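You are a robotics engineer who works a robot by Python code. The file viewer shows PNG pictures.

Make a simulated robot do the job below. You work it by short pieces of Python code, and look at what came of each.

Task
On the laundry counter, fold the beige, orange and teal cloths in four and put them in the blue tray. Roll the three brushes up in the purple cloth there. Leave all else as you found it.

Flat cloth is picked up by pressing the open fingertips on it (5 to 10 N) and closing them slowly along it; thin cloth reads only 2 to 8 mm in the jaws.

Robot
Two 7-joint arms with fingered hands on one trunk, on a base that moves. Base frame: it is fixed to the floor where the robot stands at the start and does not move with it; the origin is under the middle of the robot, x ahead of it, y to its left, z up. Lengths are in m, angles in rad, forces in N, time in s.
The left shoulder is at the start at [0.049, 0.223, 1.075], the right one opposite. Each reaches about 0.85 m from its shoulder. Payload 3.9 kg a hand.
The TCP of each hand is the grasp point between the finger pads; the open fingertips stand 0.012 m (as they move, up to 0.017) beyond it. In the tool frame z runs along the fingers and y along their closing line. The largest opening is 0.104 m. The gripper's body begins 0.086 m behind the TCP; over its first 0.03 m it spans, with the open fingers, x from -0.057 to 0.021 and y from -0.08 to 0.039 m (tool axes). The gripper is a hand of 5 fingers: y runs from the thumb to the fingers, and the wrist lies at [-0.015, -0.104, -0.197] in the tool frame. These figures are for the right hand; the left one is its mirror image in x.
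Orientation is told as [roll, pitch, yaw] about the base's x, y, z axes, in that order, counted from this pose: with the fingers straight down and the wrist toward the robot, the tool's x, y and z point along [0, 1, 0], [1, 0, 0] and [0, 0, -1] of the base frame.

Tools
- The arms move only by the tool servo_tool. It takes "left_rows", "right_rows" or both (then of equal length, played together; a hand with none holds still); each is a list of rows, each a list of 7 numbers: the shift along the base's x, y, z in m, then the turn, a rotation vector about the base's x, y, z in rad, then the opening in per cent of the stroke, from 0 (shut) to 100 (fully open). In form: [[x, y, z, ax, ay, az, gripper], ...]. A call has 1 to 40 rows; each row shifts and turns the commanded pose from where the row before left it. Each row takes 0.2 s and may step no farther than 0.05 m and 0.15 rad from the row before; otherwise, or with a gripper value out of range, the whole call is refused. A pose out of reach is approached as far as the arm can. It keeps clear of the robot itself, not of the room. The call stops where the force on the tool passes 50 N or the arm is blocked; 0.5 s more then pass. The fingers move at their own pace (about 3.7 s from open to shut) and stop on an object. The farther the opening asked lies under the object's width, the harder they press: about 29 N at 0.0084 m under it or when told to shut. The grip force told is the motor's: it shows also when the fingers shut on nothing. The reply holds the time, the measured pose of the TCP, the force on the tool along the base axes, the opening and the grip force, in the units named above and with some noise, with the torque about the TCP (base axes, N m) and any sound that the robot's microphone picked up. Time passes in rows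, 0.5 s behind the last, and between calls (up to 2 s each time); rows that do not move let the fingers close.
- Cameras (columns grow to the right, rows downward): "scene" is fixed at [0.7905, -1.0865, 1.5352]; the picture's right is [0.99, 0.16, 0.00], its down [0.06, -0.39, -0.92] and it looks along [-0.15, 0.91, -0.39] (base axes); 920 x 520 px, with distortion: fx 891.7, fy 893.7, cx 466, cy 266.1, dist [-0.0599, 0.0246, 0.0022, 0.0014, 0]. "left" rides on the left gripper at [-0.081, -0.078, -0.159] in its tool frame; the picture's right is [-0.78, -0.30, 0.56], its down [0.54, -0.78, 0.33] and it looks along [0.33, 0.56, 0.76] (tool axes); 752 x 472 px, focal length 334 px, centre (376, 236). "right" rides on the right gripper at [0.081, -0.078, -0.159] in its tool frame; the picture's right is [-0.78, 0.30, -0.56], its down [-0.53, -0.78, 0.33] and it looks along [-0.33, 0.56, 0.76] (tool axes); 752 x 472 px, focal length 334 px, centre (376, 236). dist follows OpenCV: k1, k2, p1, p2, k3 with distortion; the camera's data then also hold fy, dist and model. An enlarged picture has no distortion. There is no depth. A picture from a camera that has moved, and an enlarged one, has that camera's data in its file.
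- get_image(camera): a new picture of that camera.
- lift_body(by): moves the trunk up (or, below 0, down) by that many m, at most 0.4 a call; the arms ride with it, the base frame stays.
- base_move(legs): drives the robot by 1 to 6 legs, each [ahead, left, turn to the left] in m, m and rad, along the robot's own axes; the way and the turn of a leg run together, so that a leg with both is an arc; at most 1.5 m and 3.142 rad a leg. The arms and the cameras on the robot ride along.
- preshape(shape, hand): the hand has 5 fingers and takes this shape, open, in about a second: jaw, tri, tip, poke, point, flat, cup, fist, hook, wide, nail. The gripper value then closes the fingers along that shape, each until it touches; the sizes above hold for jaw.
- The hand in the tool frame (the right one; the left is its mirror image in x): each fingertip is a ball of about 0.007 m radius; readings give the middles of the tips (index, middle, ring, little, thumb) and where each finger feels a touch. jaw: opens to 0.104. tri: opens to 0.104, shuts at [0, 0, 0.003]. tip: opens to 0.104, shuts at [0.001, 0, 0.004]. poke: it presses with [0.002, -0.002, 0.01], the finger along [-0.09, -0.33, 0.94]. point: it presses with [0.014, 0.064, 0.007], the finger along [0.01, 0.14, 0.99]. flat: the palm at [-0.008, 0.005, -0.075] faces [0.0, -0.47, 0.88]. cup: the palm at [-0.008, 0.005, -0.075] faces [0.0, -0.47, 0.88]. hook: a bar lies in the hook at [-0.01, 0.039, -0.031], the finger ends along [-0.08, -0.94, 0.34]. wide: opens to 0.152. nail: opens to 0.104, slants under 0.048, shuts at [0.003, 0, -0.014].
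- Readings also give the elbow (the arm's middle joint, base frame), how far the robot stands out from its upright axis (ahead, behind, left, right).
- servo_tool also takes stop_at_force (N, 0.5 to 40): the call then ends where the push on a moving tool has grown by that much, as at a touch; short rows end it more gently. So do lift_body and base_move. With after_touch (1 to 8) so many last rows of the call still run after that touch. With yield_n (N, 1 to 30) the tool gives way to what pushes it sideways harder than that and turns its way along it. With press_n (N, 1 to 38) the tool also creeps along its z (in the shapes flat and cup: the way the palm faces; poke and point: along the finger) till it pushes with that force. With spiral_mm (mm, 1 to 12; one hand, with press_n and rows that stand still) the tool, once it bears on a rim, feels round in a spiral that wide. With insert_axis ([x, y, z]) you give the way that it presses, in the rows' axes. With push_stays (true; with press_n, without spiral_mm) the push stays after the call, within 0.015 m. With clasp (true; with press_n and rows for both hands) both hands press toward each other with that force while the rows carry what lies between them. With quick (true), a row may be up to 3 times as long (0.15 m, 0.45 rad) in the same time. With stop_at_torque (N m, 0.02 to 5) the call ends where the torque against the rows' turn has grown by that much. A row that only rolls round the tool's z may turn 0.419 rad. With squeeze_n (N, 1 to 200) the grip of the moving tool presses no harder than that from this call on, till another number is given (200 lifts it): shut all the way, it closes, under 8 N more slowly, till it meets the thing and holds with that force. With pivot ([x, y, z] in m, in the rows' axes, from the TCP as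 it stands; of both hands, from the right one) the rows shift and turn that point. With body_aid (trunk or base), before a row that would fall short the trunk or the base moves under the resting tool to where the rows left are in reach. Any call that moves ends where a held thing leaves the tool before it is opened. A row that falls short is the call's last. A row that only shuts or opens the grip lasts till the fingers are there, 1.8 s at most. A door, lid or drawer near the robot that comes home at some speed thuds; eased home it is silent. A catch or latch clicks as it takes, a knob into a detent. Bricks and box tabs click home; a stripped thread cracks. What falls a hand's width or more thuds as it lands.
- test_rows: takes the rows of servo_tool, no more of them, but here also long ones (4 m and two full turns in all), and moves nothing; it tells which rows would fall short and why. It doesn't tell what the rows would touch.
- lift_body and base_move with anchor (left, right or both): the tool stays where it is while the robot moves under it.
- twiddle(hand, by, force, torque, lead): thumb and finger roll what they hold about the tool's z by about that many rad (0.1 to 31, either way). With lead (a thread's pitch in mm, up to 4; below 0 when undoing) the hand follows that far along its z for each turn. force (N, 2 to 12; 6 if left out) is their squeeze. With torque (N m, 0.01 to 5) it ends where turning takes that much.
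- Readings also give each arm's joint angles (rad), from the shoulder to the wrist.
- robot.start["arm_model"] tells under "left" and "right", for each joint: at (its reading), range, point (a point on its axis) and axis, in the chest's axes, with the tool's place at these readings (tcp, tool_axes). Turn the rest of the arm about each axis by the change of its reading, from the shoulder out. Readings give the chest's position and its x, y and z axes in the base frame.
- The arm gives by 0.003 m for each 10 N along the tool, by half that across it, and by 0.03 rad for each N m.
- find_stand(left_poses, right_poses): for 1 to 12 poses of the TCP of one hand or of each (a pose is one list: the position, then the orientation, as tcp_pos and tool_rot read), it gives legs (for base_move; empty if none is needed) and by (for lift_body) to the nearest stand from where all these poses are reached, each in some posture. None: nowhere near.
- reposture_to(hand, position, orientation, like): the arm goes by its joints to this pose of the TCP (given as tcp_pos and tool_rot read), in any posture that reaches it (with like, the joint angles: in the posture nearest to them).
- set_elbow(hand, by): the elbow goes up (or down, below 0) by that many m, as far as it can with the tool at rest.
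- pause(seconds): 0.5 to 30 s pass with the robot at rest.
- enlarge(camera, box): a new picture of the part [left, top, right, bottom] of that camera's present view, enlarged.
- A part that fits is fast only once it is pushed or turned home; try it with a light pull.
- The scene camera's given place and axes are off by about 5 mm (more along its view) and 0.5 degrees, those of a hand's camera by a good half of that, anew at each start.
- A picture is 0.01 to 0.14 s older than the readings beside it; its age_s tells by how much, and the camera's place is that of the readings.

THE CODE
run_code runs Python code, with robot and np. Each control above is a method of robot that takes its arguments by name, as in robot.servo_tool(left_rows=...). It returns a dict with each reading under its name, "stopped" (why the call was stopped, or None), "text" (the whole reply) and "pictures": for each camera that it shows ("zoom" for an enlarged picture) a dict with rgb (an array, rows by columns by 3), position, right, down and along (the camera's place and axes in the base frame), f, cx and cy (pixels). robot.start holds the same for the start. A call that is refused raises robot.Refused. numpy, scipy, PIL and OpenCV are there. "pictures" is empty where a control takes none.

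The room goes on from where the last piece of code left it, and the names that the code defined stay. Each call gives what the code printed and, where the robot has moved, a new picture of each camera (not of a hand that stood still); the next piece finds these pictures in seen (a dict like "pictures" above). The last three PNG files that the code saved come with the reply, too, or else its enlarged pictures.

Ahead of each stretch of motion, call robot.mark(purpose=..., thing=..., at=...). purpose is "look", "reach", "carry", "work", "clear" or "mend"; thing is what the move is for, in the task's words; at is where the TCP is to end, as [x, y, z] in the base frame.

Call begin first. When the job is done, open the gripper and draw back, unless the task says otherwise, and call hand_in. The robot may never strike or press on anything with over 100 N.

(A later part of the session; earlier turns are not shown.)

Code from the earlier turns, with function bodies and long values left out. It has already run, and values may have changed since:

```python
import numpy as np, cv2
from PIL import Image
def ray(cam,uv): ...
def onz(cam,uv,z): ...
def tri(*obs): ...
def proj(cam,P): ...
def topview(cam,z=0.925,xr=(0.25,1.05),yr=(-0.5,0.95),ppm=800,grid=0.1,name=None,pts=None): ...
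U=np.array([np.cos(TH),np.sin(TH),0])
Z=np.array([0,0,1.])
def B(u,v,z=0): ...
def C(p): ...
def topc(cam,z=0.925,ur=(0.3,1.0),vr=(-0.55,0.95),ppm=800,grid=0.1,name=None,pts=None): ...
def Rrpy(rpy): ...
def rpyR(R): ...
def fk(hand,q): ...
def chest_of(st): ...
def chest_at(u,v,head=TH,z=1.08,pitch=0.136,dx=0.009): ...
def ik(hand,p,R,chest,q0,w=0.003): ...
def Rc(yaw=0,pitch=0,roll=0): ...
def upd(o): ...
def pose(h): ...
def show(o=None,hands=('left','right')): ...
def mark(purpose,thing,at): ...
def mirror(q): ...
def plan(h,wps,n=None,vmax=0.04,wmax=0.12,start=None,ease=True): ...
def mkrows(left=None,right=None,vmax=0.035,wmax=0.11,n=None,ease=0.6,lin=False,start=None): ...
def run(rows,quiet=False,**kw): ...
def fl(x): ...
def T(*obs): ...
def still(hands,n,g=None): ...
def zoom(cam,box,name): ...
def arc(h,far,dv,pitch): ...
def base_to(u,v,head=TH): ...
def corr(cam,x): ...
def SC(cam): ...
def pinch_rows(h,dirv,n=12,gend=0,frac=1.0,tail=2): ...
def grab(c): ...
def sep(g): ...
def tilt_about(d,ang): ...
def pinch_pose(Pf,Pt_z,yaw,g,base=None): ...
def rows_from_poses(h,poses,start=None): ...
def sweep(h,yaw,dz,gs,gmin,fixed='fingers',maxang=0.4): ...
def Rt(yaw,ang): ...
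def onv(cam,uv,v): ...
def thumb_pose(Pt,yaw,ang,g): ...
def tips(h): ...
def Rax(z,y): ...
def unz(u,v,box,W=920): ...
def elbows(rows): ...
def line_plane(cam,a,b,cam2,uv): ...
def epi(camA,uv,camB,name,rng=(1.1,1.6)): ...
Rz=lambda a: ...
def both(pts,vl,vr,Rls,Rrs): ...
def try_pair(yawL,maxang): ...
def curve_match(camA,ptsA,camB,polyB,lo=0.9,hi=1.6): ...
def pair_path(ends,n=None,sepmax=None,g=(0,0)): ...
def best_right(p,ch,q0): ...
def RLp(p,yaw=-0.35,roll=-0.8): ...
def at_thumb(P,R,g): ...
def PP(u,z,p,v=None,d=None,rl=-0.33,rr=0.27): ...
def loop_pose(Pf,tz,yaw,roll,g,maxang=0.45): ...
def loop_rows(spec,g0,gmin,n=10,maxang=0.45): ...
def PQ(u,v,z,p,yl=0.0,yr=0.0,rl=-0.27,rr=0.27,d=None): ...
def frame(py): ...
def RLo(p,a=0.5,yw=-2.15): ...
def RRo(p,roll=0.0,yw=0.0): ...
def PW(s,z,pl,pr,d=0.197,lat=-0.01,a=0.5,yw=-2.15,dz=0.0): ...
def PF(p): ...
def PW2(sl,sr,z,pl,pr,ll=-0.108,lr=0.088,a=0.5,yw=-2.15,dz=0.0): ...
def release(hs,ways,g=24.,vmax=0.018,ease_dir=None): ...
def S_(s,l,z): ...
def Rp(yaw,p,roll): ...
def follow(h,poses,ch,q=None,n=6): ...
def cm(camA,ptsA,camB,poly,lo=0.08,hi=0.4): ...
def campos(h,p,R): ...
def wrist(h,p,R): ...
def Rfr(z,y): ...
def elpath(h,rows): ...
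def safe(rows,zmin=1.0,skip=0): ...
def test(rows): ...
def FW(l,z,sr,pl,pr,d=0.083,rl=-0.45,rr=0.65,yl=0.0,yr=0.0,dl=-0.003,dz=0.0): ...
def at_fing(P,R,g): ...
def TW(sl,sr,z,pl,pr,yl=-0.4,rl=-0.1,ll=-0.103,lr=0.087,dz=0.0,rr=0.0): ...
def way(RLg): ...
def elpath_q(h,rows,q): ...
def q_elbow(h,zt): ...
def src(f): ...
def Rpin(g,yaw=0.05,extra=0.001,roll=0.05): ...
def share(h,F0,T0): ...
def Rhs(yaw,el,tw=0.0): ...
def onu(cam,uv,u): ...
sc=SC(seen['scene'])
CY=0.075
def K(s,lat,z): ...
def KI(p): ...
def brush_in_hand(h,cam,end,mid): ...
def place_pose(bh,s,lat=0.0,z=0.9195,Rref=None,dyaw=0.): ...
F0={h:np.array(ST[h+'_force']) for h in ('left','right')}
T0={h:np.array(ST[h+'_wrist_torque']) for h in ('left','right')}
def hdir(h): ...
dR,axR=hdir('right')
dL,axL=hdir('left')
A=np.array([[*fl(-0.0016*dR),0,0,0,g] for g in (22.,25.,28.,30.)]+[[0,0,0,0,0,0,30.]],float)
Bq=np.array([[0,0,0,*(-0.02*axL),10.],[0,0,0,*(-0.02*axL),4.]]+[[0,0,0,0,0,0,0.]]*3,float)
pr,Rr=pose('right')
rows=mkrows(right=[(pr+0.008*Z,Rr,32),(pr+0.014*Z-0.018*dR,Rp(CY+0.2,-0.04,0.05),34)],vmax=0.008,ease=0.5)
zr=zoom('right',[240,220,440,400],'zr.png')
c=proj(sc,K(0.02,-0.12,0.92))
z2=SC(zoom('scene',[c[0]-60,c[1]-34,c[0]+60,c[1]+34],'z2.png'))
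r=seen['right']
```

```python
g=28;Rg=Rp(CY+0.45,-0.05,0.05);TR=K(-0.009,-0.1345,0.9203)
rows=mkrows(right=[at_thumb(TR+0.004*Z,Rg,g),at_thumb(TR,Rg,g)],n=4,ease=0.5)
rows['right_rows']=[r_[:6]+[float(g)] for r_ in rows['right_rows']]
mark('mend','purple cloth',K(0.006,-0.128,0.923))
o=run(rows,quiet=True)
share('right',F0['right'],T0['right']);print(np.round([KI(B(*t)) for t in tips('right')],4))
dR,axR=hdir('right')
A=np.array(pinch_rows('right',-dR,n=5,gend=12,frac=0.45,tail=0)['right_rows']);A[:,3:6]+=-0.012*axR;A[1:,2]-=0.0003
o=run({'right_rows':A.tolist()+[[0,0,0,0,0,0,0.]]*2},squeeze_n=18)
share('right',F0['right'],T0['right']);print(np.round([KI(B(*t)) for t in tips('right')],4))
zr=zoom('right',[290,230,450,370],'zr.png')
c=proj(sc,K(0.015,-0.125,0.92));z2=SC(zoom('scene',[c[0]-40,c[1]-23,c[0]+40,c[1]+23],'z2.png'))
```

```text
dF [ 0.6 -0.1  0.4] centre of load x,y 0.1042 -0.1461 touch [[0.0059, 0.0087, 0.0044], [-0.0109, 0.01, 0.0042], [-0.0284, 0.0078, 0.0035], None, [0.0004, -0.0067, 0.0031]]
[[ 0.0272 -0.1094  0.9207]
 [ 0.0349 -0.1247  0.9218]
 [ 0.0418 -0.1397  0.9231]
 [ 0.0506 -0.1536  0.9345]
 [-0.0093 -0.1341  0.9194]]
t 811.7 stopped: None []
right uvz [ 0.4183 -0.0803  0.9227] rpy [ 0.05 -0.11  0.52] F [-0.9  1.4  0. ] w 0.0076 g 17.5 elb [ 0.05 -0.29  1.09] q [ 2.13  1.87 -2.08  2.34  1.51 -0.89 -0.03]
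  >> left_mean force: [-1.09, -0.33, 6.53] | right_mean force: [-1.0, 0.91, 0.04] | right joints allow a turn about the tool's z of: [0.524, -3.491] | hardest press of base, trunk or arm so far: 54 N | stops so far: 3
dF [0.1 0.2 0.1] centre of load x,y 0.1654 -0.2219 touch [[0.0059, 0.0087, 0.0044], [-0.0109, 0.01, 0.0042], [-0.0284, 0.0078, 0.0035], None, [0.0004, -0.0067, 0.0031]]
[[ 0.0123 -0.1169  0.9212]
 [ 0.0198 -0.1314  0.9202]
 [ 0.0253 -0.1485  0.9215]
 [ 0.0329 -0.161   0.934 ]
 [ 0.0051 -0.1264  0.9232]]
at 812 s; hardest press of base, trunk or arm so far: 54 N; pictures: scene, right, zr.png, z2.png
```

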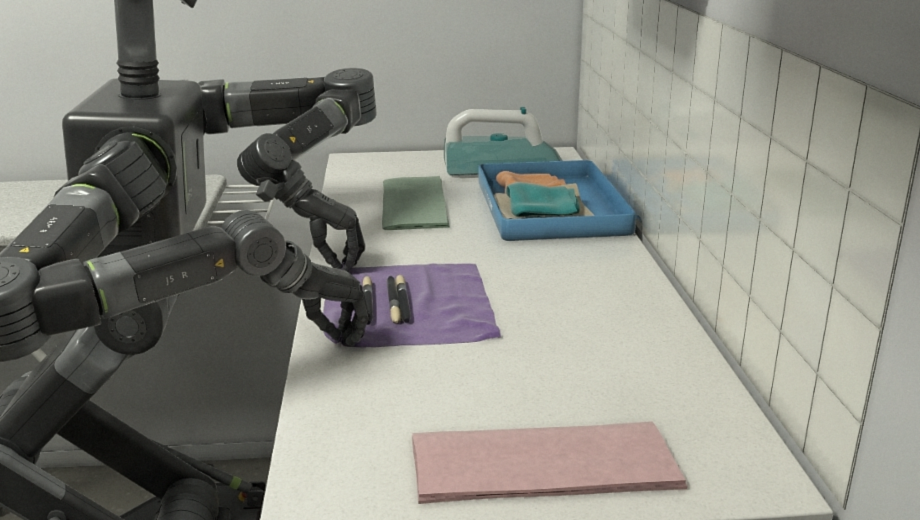

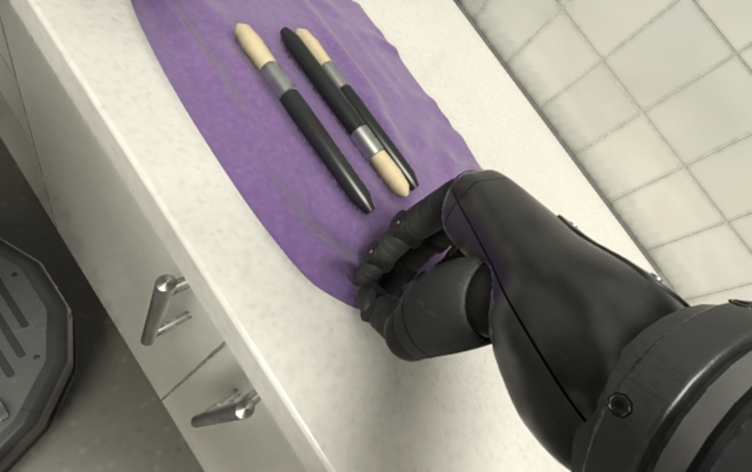

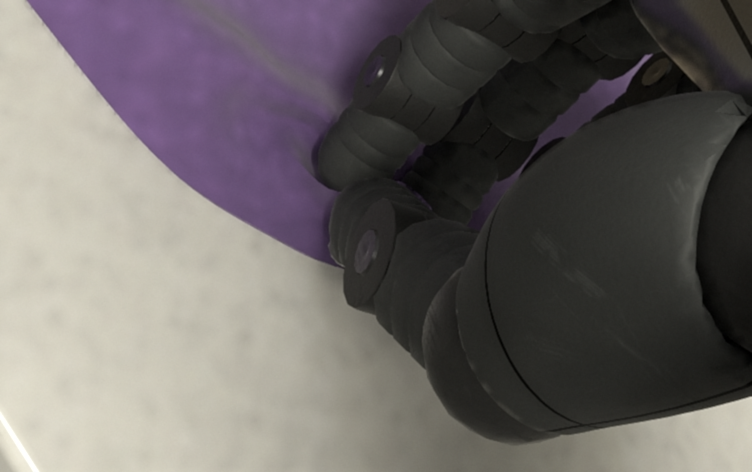

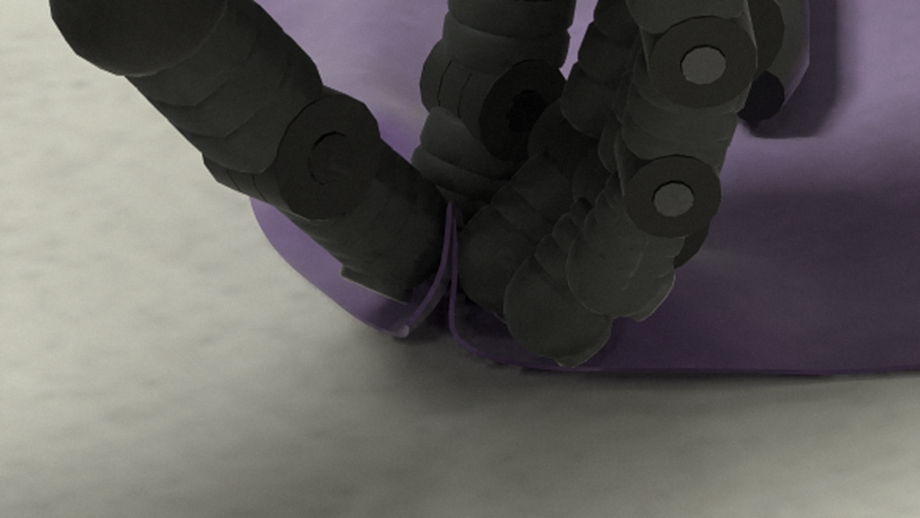

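```python
pl,Rl=pose('left');pr,Rr=pose('right')
wl=[(B(0.420,0.175,0.940),Rp(-0.07,-0.05,-0.04),0),(B(0.445,0.174,0.962),Rp(-0.08,0.1,-0.05),0),(B(0.475,0.174,0.960),Rp(-0.1,0.28,-0.05),0),(B(0.494,0.174,0.946),Rp(-0.1,0.4,-0.05),0)]
wr=[(B(0.421,-0.080,0.940),Rp(0.5,-0.08,0.05),0),(B(0.441,-0.079,0.957),Rp(0.42,0.08,0.05),0),(B(0.467,-0.079,0.956),Rp(0.35,0.26,0.05),0),(B(0.485,-0.079,0.944),Rp(0.3,0.4,0.05),0)]
rows=mkrows(left=wl,right=wr,vmax=0.009,wmax=0.08,ease=0.7)
mark('work','purple cloth',wr[-1][0])
if safe(rows,1.06):
    o=run(rows)
    zs=SC(zoom('scene',[290,220,530,358],'zs.png'))
```

```text
14 rows: every row is in reach
left_rows lowest elbow 1.141 end [0.44 0.5  1.14]
right_rows lowest elbow 9 end [ 0.22 -0.28  1.18]
t 815.7 stopped: None []
left uvz [0.4953 0.1746 0.943 ] rpy [-0.04  0.4  -0.1 ] F [-1.2 -1.1  0.4] w 0.0062 g 18.2 elb [0.44 0.5  1.14] q [ 1.66  0.14 -1.5   1.66  1.36 -1.57  1.43]
right uvz [ 0.4853 -0.0788  0.9442] rpy [0.05 0.39 0.3 ] F [-0.8  1.  -0.2] w 0.0026 g 18.4 elb [ 0.22 -0.28  1.18] q [ 2.12  1.26 -2.03  1.97  1.64 -1.27  0.4 ]
  >> left joints allow a turn about the tool's z of: [2.618, -1.396] | right joints allow a turn about the tool's z of: [2.793, -2.443] | hardest press of base, trunk or arm so far: 54 N | stops so far: 3
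at 816 s; hardest press of base, trunk or arm so far: 54 N; pictures: scene, right, left, zs.png
```

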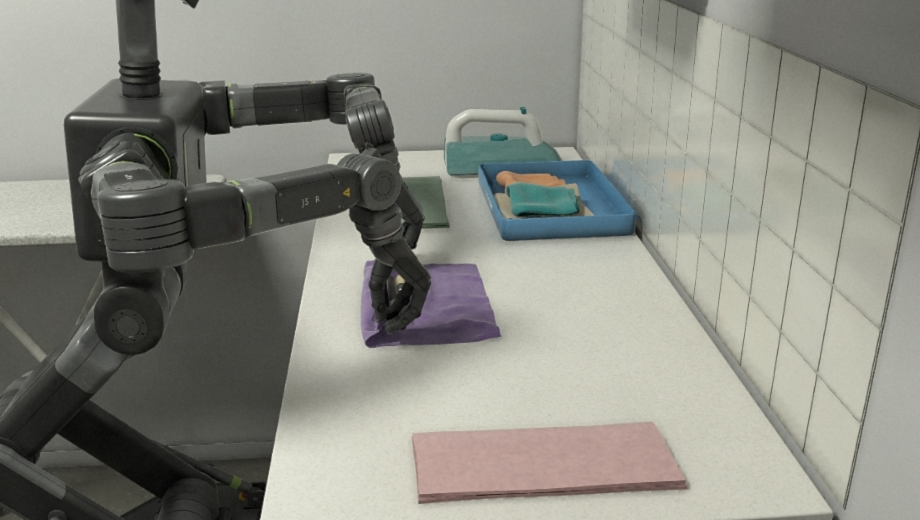

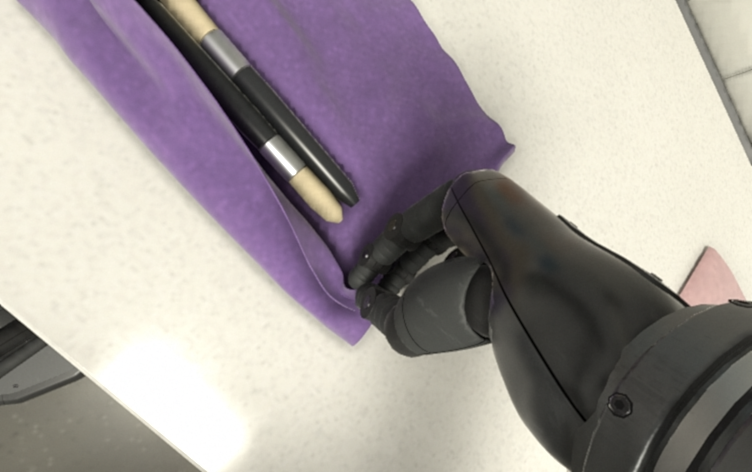

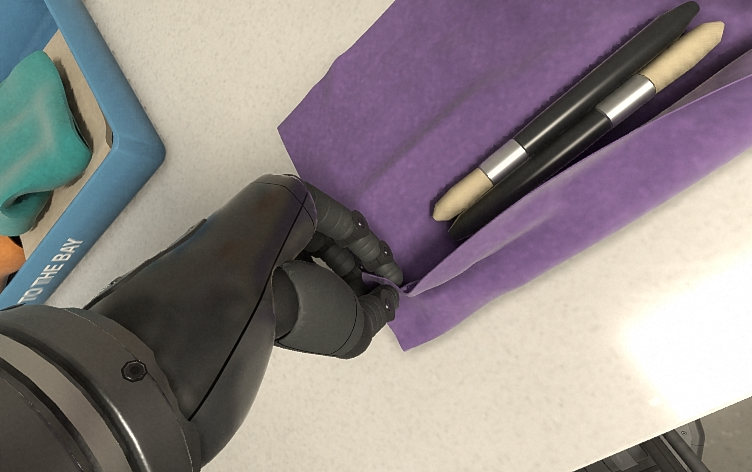

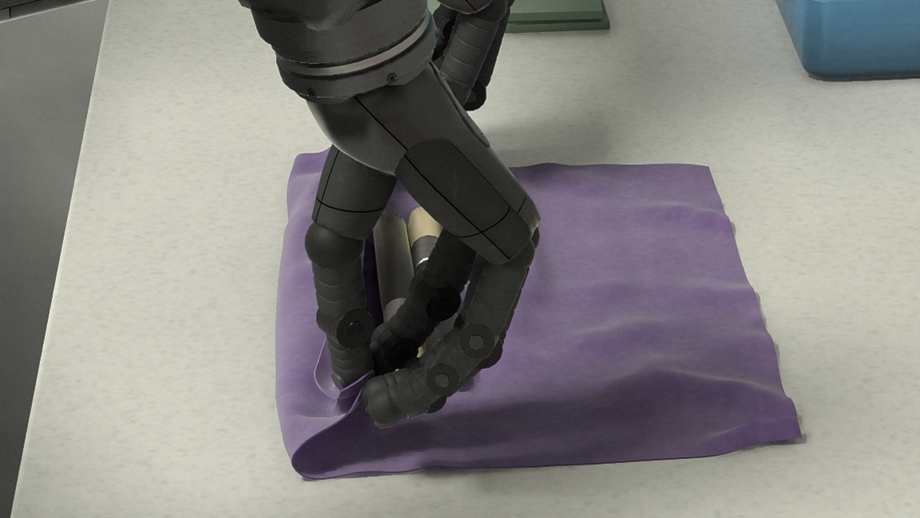

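```python
pl,Rl=pose('left');pr,Rr=pose('right');g=36
Rl2=Rp(-0.05,0.12,-0.04);Rr2=Rp(0.15,0.12,0.05)
wl=[at_thumb(B(0.497,0.175,0.939),Rp(-0.08,0.25,-0.04),g),at_thumb(B(0.512,0.176,0.935),Rl2,g),at_thumb(B(0.52,0.18,0.965),Rl2,g),at_thumb(B(0.50,0.22,1.0),Rp(-0.2,0.0,-0.05),g)]
wr=[at_thumb(B(0.488,-0.080,0.939),Rp(0.22,0.25,0.05),g),at_thumb(B(0.505,-0.080,0.934),Rr2,g),at_thumb(B(0.512,-0.075,0.963),Rr2,g),at_thumb(B(0.49,-0.04,0.995),Rp(0.1,0.05,0.04),g)]
rows=release({'left':U*1.6,'right':U*1.6},dict(left=wl,right=wr),g=24.,vmax=0.012)
mark('clear','purple cloth',wr[-1][0])
if safe(rows,1.06):
    o=run(rows)
    zs=SC(zoom('scene',[290,220,530,358],'zs.png'))
```

```text
16 rows: every row is in reach
left_rows lowest elbow 1.142 end [0.43 0.56 1.18]
right_rows lowest elbow 9 end [ 0.21 -0.28  1.18]
t 819.2 stopped: None []
left uvz [0.5246 0.2148 1.0028] rpy [-0.05  0.01 -0.2 ] F [-1.  -1.   0.4] w 0.0378 g 0.1 elb [0.43 0.56 1.18] q [ 1.77  0.34 -1.49  1.96  1.1  -1.5   1.45]
right uvz [ 0.5159 -0.0381  0.9967] rpy [0.04 0.06 0.1 ] F [-0.9  1.5 -0.3] w 0.0358 g 0.1 elb [ 0.21 -0.28  1.18] q [ 2.15  1.3  -1.92  2.17  1.36 -1.18  0.84]
  >> left joints allow a turn about the tool's z of: [3.84, -2.269] | right joints allow a turn about the tool's z of: [2.443, -3.491] | hardest press of base, trunk or arm so far: 54 N | stops so far: 3
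at 819 s; hardest press of base, trunk or arm so far: 54 N; pictures: scene, right, left, zs.png
```

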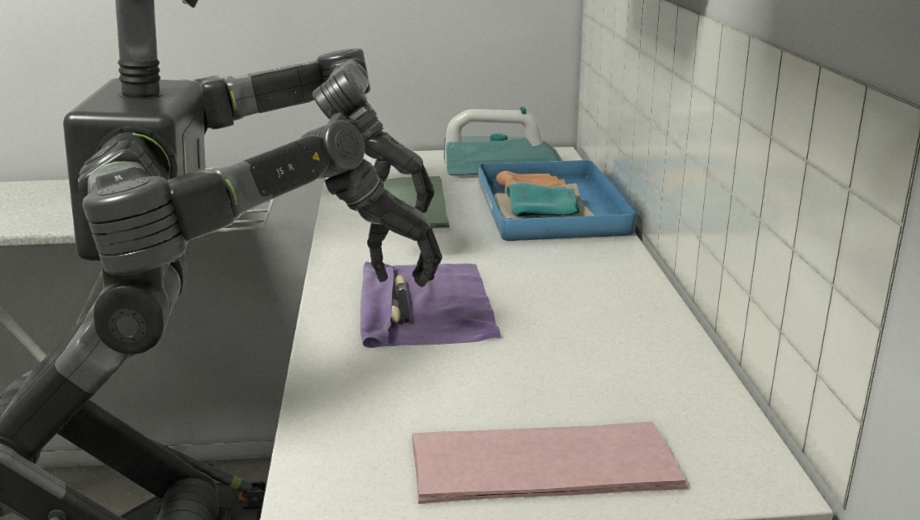

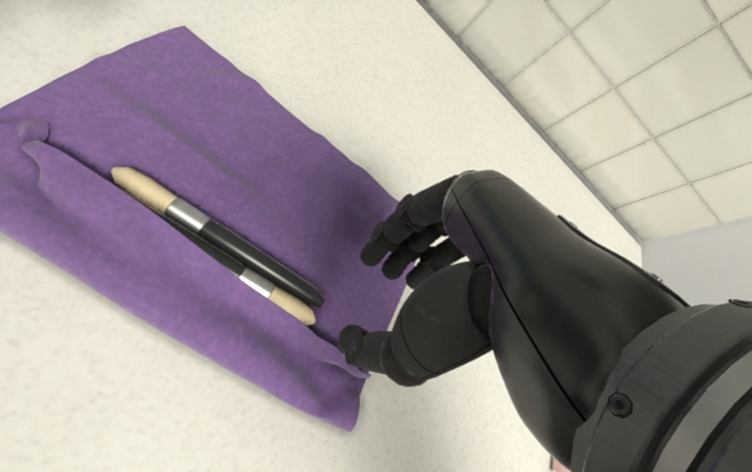

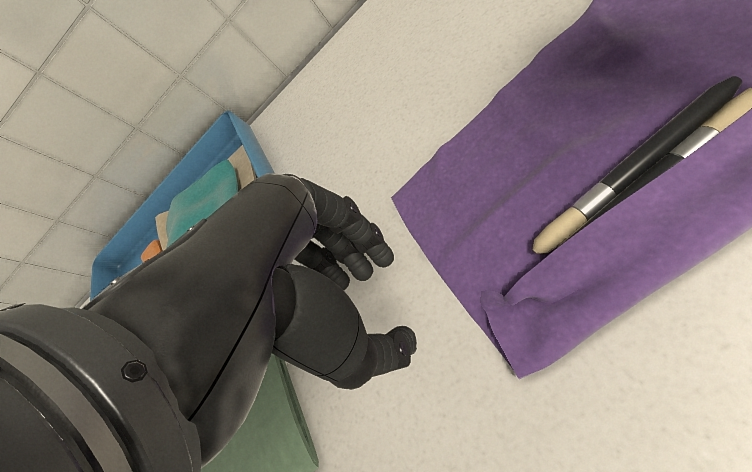

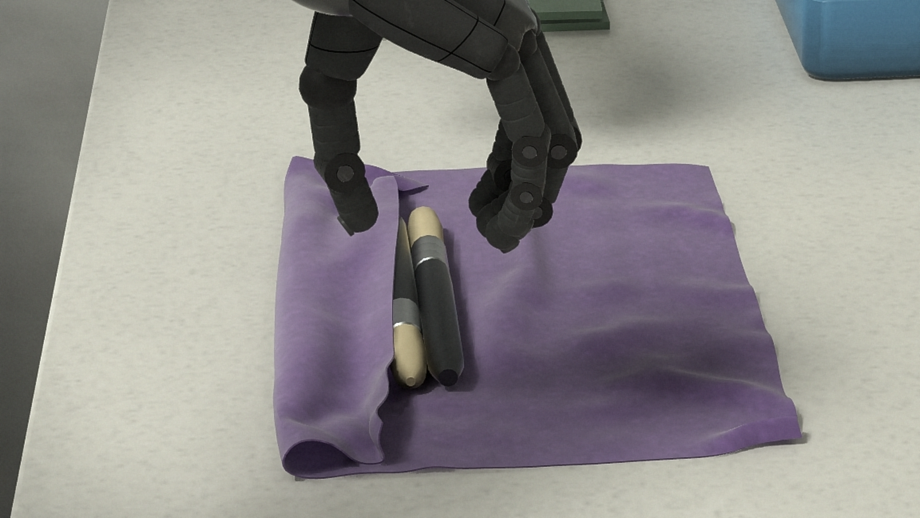

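```python
r=seen['right'];l=seen['left']
print('rear outline',[np.round(C(onz(r,p,0.921)),4) for p in [(0,232),(100,293),(200,352),(300,408),(350,431)]])
print('rear outline L',[np.round(C(onz(l,p,0.921)),4) for p in [(520,377),(600,328),(700,265)]])
print('edge',np.round(curve_match(r,[(100,173),(170,222),(240,277),(300,322)],l,[(505,296),(545,257),(600,217),(680,165),(752,110)],lo=0.2,hi=0.4),4))
print('C',[np.round(C(onz(r,p,0.919)),4) for p in [(112,173),(322,301)]],'B tip',np.round(C(onz(r,(314,320),0.919)),4))
a=topc(r,z=0.921,ur=(0.42,0.70),vr=(-0.13,0.23),ppm=2500,grid=0.02,name='t.png')
c=proj(sc,B(0.48,-0.09,0.92));z2=SC(zoom('scene',[c[0]-50,c[1]-35,c[0]+50,c[1]+21],'z2.png'))
```

```text
rear outline [array([0.4561, 0.1375, 0.921 ]), array([0.4546, 0.0817, 0.921 ]), array([0.4538, 0.0175, 0.921 ]), array([ 0.4543, -0.0573,  0.921 ]), array([ 0.4573, -0.0987,  0.921 ])]
rear outline L [array([0.461 , 0.1904, 0.921 ]), array([0.457 , 0.1342, 0.921 ]), array([0.4533, 0.0718, 0.921 ])]
edge [[ 0.508  0.127  0.932  2.126]
 [ 0.526  0.095  0.864  0.081]
 [ 0.518  0.025  0.874  0.086]
 [ 0.506 -0.031  0.903  0.379]]
C [array([0.5161, 0.1279, 0.919 ]), array([ 0.5246, -0.0337,  0.919 ])] B tip [ 0.509  -0.0358  0.919 ]
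at 819 s; hardest press of base, trunk or arm so far: 54 N; pictures: t.png, z2.png
```

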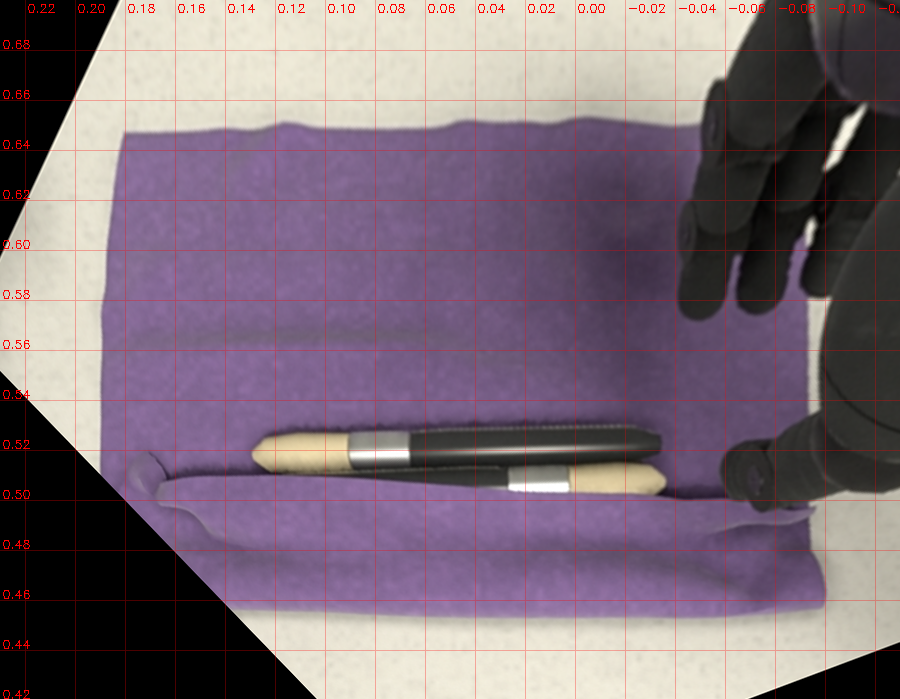

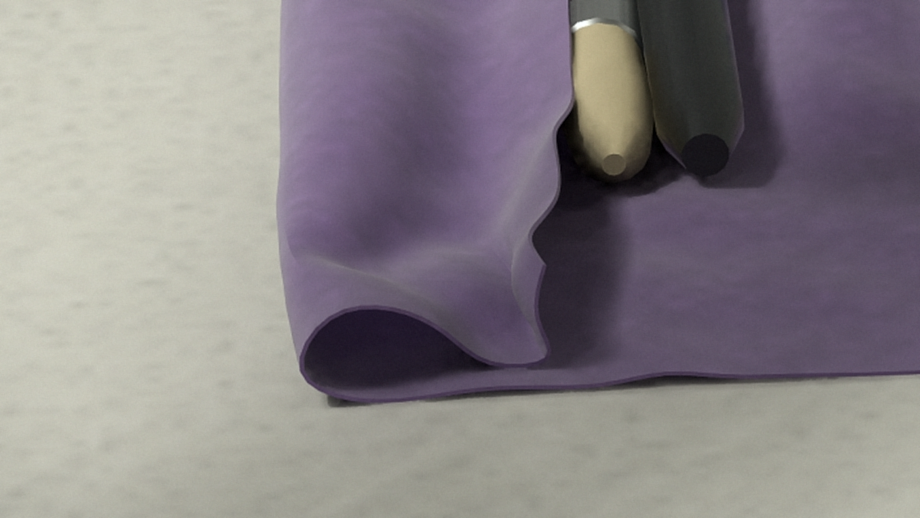

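```python
g=30;Rg=Rp(0.03,-0.045,0.04);TR=B(0.4405,0.055,0.9203)
wr=[at_thumb(B(0.46,0.02,0.975),Rg,g),at_thumb(TR+0.025*Z,Rg,g),at_thumb(TR,Rg,g)]
wl=[(B(0.53,0.28,1.005),Rp(-0.45,-0.1,-0.1),36),(B(0.53,0.30,1.005),Rp(-0.6,-0.18,-0.12),36),(B(0.53,0.302,1.005),Rp(-0.62,-0.2,-0.12),36)]
rows=mkrows(left=wl,right=wr,vmax=0.014,wmax=0.09,ease=0.9)
mark('reach','brushes',wr[-1][0])
if safe(rows,1.06):
    o=run(rows)
    print(tips('right'))
    zs=SC(zoom('scene',[290,220,530,358],'zs.png'))
```

```text
13 rows: every row is in reach
left_rows lowest elbow 1.14 end [0.35 0.7  1.14]
right_rows lowest elbow 1.174 end [ 0.27 -0.26  1.17]
t 823.0 stopped: None [('right_touch', [None, [-0.0111, 0.0392, 0.0007], None, None, None])]
left uvz [0.5303 0.3022 1.0041] rpy [-0.12 -0.2  -0.62] F [-1.  -0.8  0.6] w 0.0378 g 0.1 elb [0.35 0.7  1.14] q [ 1.63  0.83 -1.43  2.17  1.11 -0.99  0.89]
right uvz [0.4624 0.0563 0.9252] rpy [ 0.04 -0.05  0.03] F [-1.4  1.1  2.8] w 0.0324 g 0.1 elb [ 0.27 -0.26  1.18] q [ 1.97  1.1  -2.03  2.51  0.82 -1.23  1.56]
  >> right_touch: [-, [-0.0111, 0.0392, 0.0007], -, -, -] | left joints allow a turn about the tool's z of: [3.665, -2.269] | right joints allow a turn about the tool's z of: [1.396, -4.363] | hardest press of base, trunk or arm so far: 54 N | stops so far: 3
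[[0.4844 0.0626 0.9219]
 [0.4854 0.0458 0.9226]
 [0.4873 0.0287 0.9252]
 [0.4892 0.0138 0.9363]
 [0.4391 0.0556 0.9208]]
at 823 s; hardest press of base, trunk or arm so far: 54 N; pictures: scene, right, left, zs.png
```

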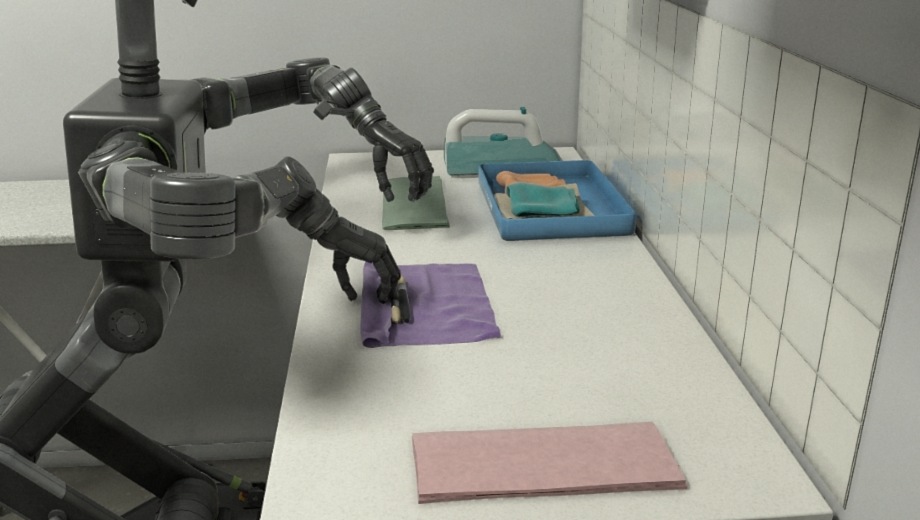

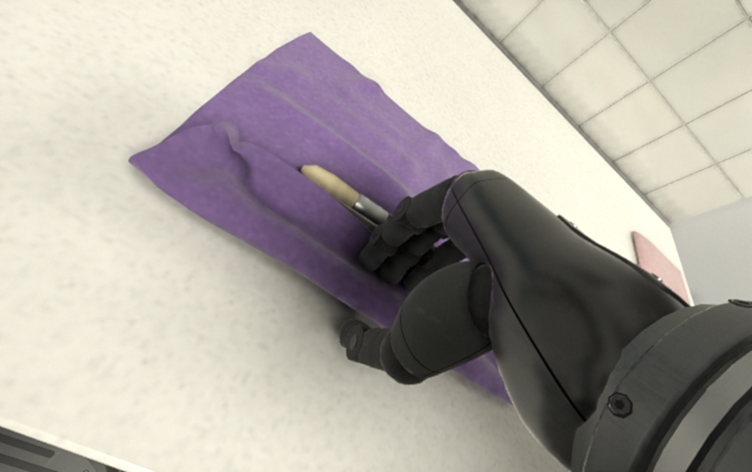

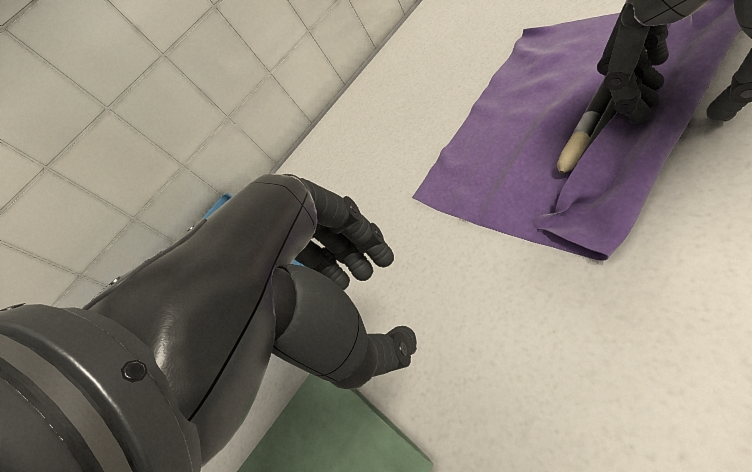

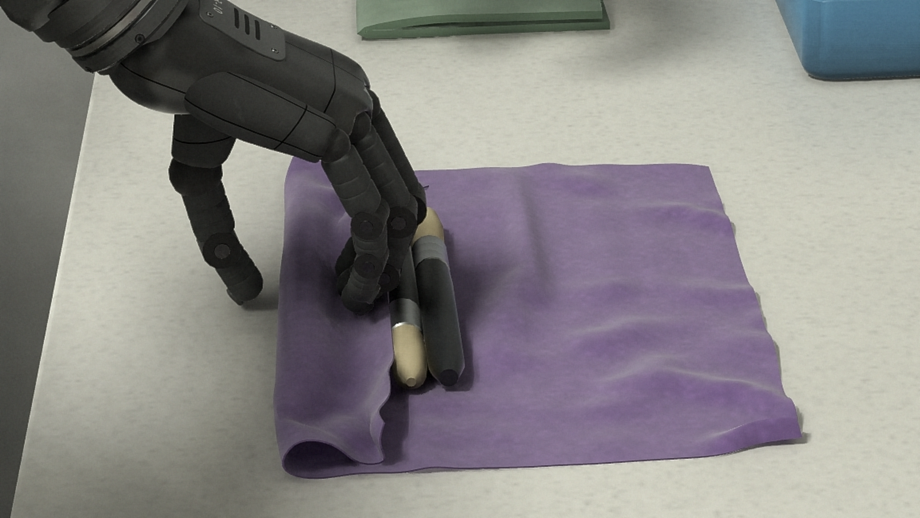

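```python
dR,axR=hdir('right')
A=np.array([[*fl(0.0005*dR-0.0004*Z),*(-0.012*axR),g] for g in (26.,22.,18.,14.)]+[[0,0,0,0,0,0,0.]]*2,float)
mark('reach','brushes',pose('right')[0])
o=run({'right_rows':A.tolist()},squeeze_n=12)
print(tips('right'))
zs=SC(zoom('scene',[310,240,470,352],'zs.png'))
zl=zoom('left',[500,40,752,280],'zl.png')
```

```text
t 824.6 stopped: None []
right uvz [0.4672 0.0565 0.9258] rpy [ 0.04 -0.08  0.03] F [-1.   1.3  7.1] w 0.0186 g 11.9 elb [ 0.27 -0.26  1.18] q [ 1.96  1.1  -2.03  2.51  0.77 -1.23  1.58]
  >> left_mean force: [-0.82, -1.04, 0.54] | right_mean force: [-1.41, 0.51, 6.08] | right joints allow a turn about the tool's z of: [0.0, -4.363] | hardest press of base, trunk or arm so far: 54 N | stops so far: 3
[[0.4832 0.0633 0.9228]
 [0.4839 0.0462 0.9234]
 [0.4822 0.0302 0.9257]
 [0.4821 0.013  0.9379]
 [0.4541 0.0567 0.9232]]
at 825 s; hardest press of base, trunk or arm so far: 54 N; pictures: scene, right, zs.png, zl.png
```

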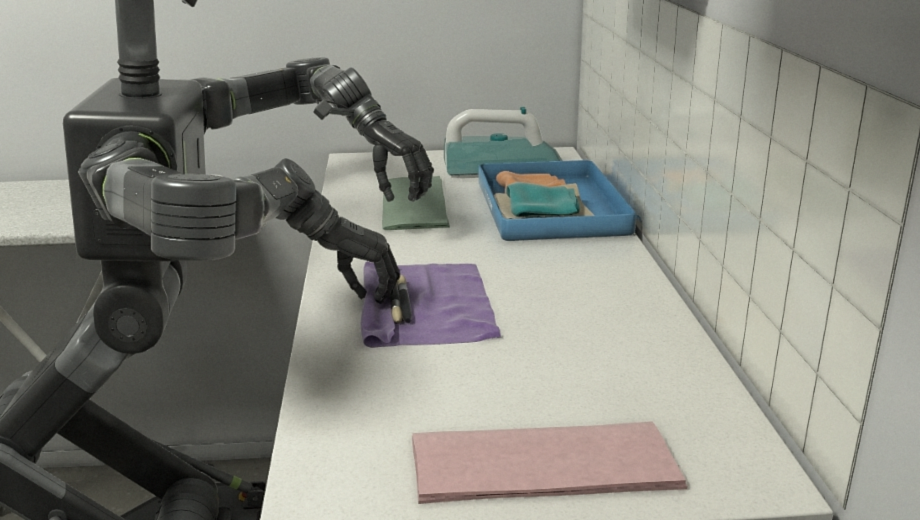

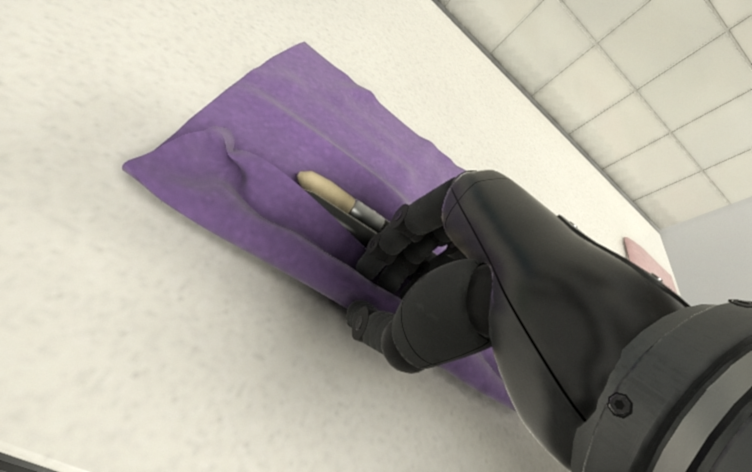

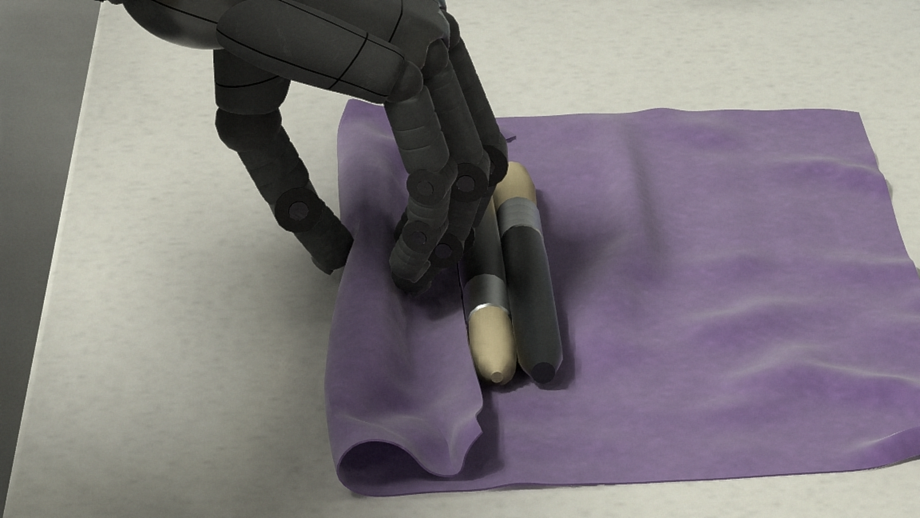

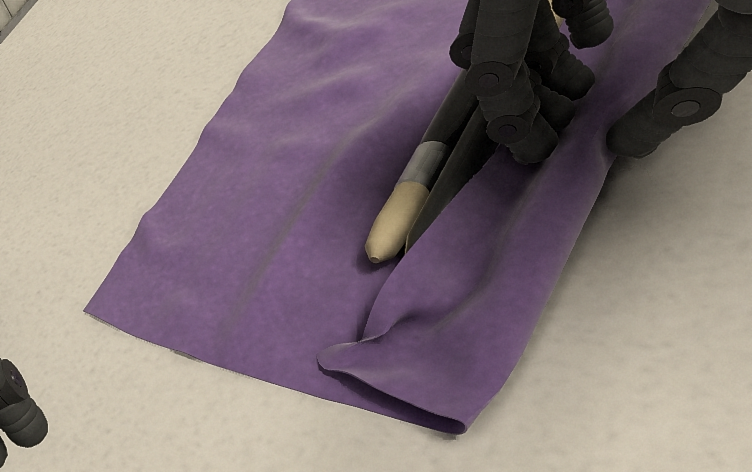

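```python
pr,Rr=pose('right')
wr=[(B(0.4675,0.0565,0.938),Rp(0.03,-0.04,0.04),0),(B(0.482,0.0565,0.957),Rp(0.035,0.12,0.04),0),(B(0.505,0.0565,0.957),Rp(0.04,0.28,0.04),0)]
rows=mkrows(right=wr,vmax=0.007,wmax=0.07,ease=0.7)
mark('work','brushes',wr[-1][0])
if safe(rows,1.06):
    o=run(rows)
    print(tips('right'))
    zs=SC(zoom('scene',[310,240,470,352],'zs.png'))
    zl=zoom('left',[500,40,752,280],'zl.png')
```

```text
10 rows: every row is in reach
right_rows lowest elbow 1.182 end [ 0.31 -0.23  1.21]
t 826.3 stopped: stopped in row 6 (right hand): the held thing left the tool; the commanded pose is now the measured one []
right uvz [0.4808 0.0568 0.9541] rpy [0.04 0.12 0.04] F [-0.7  0.8  0.2] w 0.0072 g 7.9 elb [ 0.28 -0.24  1.21] q [ 2.1   1.04 -1.99  2.33  1.22 -1.21  1.34]
  >> right joints allow a turn about the tool's z of: [2.269, -4.014] | hardest press of base, trunk or arm so far: 54 N | stops so far: 3 | stopped in row 6 (right hand): the held thing left the tool; the commanded pose is now the measured one
[[0.4931 0.0632 0.9488]
 [0.481  0.0456 0.9488]
 [0.482  0.0295 0.9535]
 [0.4861 0.0141 0.9636]
 [0.4667 0.0567 0.9524]]
at 827 s; hardest press of base, trunk or arm so far: 54 N; pictures: scene, right, zs.png, zl.png
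```

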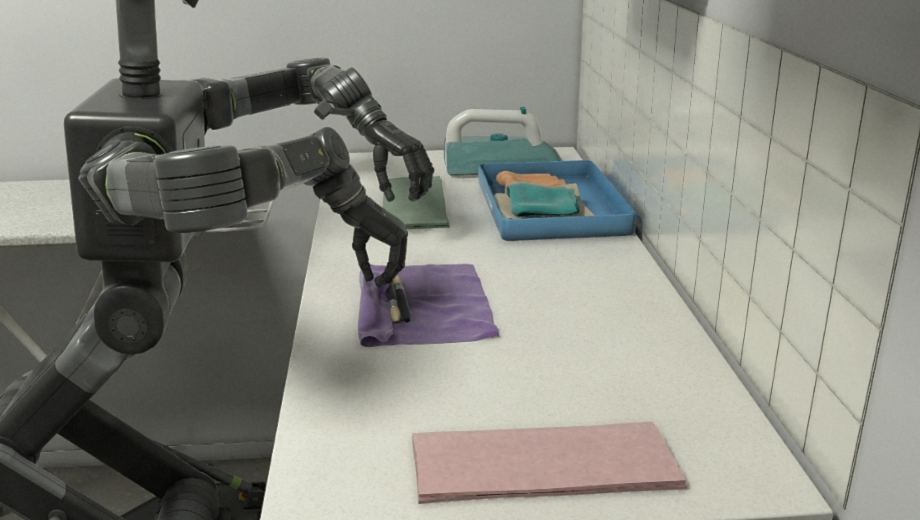

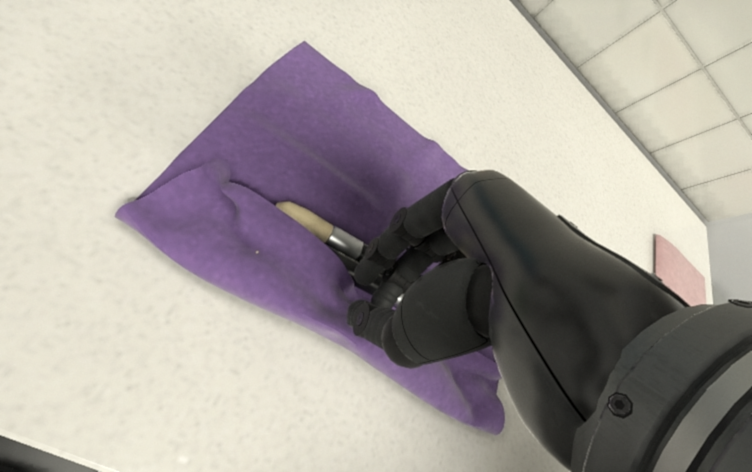

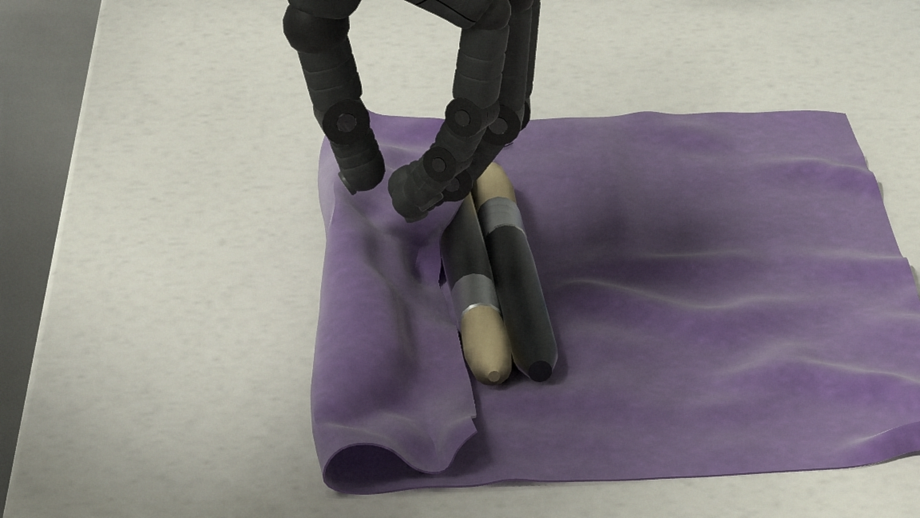

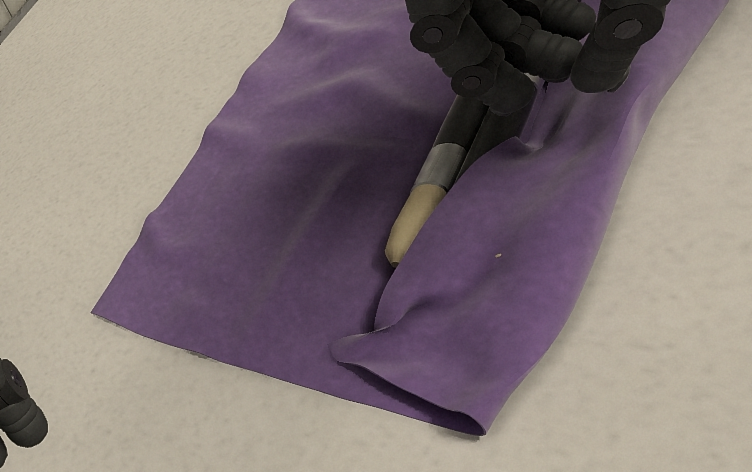

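```python
r=seen['right']
p,e=tri((r,(257.5,252)),(zl,(498,256)));print('dot',np.round(C(p),4),e)
print('rear outline',[np.round(C(onz(r,p,0.921)),4) for p in [(117,213),(190,270),(300,326),(400,380),(470,425),(502,432)]])
print('C',np.round(C(onz(r,(276,205),0.919)),4),np.round(C(onz(zs,(540,371),0.919)),4),'B',np.round(C(onz(zs,(494,377),0.919)),4))
zr=zoom('right',[180,160,420,380],'zr.png')
c=proj(sc,B(0.49,0.03,0.92));z2=SC(zoom('scene',[c[0]-77,c[1]-40,c[0]+77,c[1]+46],'z2.png'))
a=topc(r,z=0.921,ur=(0.42,0.70),vr=(-0.13,0.23),ppm=2500,grid=0.02,name='t.png')
```

```text
dot [0.4775 0.1228 0.9225] [0.0004, 0.0004]
rear outline [array([0.4578, 0.1912, 0.921 ]), array([0.4507, 0.1466, 0.921 ]), array([0.4531, 0.0782, 0.921 ]), array([0.4541, 0.0001, 0.921 ]), array([ 0.4506, -0.0674,  0.921 ]), array([ 0.4574, -0.0992,  0.921 ])]
C [0.5114 0.1296 0.919 ] [ 0.5218 -0.0331  0.919 ] B [ 0.5067 -0.0358  0.919 ]
at 827 s; hardest press of base, trunk or arm so far: 54 N; pictures: zr.png, z2.png, t.png
```

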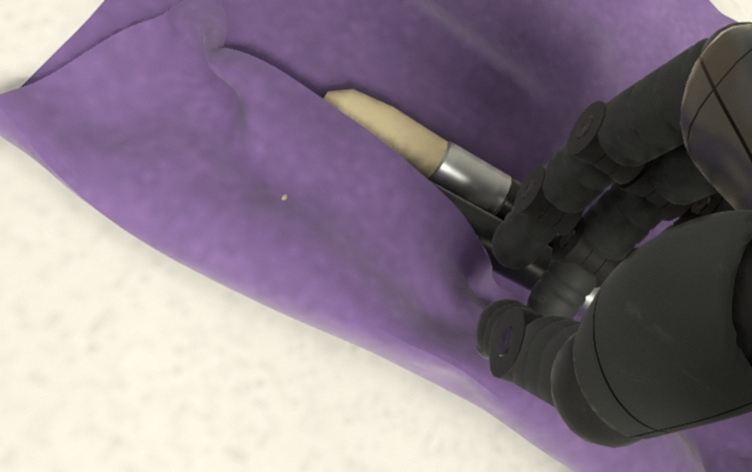

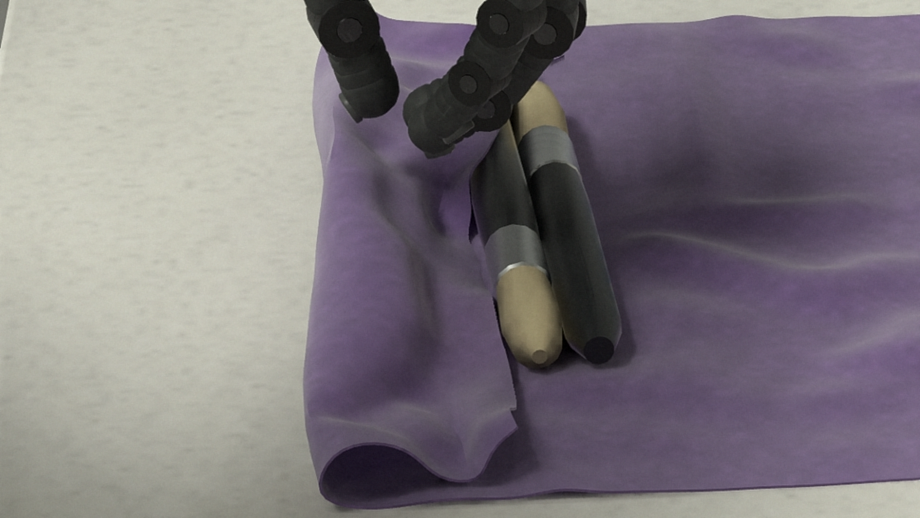

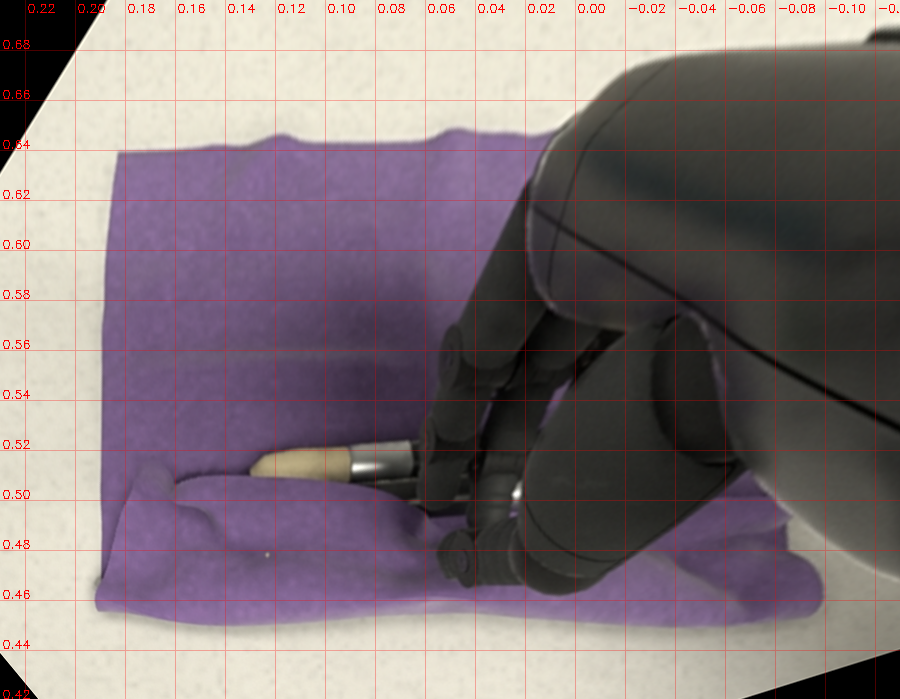

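```python
from scipy.ndimage import gaussian_filter, uniform_filter
def sweep(cams,ur,vr,ppm=1500,zs_=np.arange(0.908,0.945,0.001),win=11):
    sc_=[]
    for z in zs_:
        ims=[]
        for cam in cams:
            im=topc(cam,z=z,ur=ur,vr=vr,ppm=ppm,grid=0).astype(float)
            m=(im[...,2]>im[...,1]*1.12)&(im[...,0]>im[...,1]*1.08)
            g_=np.log(im.mean(2)+5);hp=gaussian_filter(g_,0.8)-gaussian_filter(g_,5)
            ims.append((hp,m))
        tot=0;cnt=0
        for i in range(len(ims)):
            for j in range(i):
                a,b=ims[i][0],ims[j][0];m=(ims[i][1]&ims[j][1])*1.0
                f=lambda x:gaussian_filter(x*m,win/2.5)
                n=f(a*b)/np.sqrt(f(a*a)*f(b*b)+1e-10);w=f(np.ones_like(a))>0.5
                tot=tot+n*w;cnt=cnt+w
        sc_.append(tot/np.maximum(cnt,1))
    S=gaussian_filter(np.array(sc_),(1,2,4));return zs_[S.argmax(0)],S.max(0)
zl=zoom('left',[500,40,752,280],'zl.png');zr=zoom('right',[110,130,520,440],'zr.png')
zs=SC(zoom('scene',[310,245,490,352],'zs.png'))
ur=(0.44,0.54);vr=(-0.11,0.20)
Hh,Q=sweep([zl,zr,zs],ur,vr)
im=cv2.applyColorMap(np.uint8(np.clip((Hh-0.908)/0.03,0,1)*255),cv2.COLORMAP_JET)[...,::-1].copy();im[Q<0.25]=0
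im=cv2.resize(im,None,fx=2,fy=2,interpolation=cv2.INTER_NEAREST)
t1=topc(zl,z=0.923,ur=ur,vr=vr,ppm=3000,grid=0.02);t2=topc(zs,z=0.923,ur=ur,vr=vr,ppm=3000,grid=0.02)
w_=min(im.shape[1],t1.shape[1]);Image.fromarray(np.vstack([im[:,:w_],t1[:,:w_],t2[:,:w_]])).save('t.png')
for v in (0.15,0.12,0.10,0.08,0.06,0.03,0.0,-0.03,-0.06):
    j=int((vr[1]-v)*1500);print(v,[int(round((Hh[int((ur[1]-u)*1500),j]-0.91)*1000)) if Q[int((ur[1]-u)*1500),j]>0.25 else None for u in np.arange(0.455,0.511,0.005)])
```

```text
0.15 [12, 13, 13, 12, 29, 28, 6, 7, 8, 7, 25, 22]
0.12 [17, 19, 20, 20, 13, 13, 14, 15, 16, 17, 11, 34]
0.1 [20, 22, 22, 21, None, 16, 15, 16, 16, 15, 10, 0]
0.08 [30, 34, 34, 20, 17, 15, 14, 14, 19, 11, 5, -2]
0.06 [34, 17, 15, 13, 11, 29, 25, 14, 12, None, None, None]
0.03 [20, 23, 20, None, None, None, None, None, None, None, None, None]
0.0 [9, 2, 1, 1, None, None, None, None, None, None, None, None]
-0.03 [14, 14, 17, 18, None, None, 30, None, None, None, None, None]
-0.06 [25, 29, 14, None, 30, 29, 26, 17, 17, 17, 16, None]
at 827 s; hardest press of base, trunk or arm so far: 54 N; pictures: zr.png, zs.png, t.png
```

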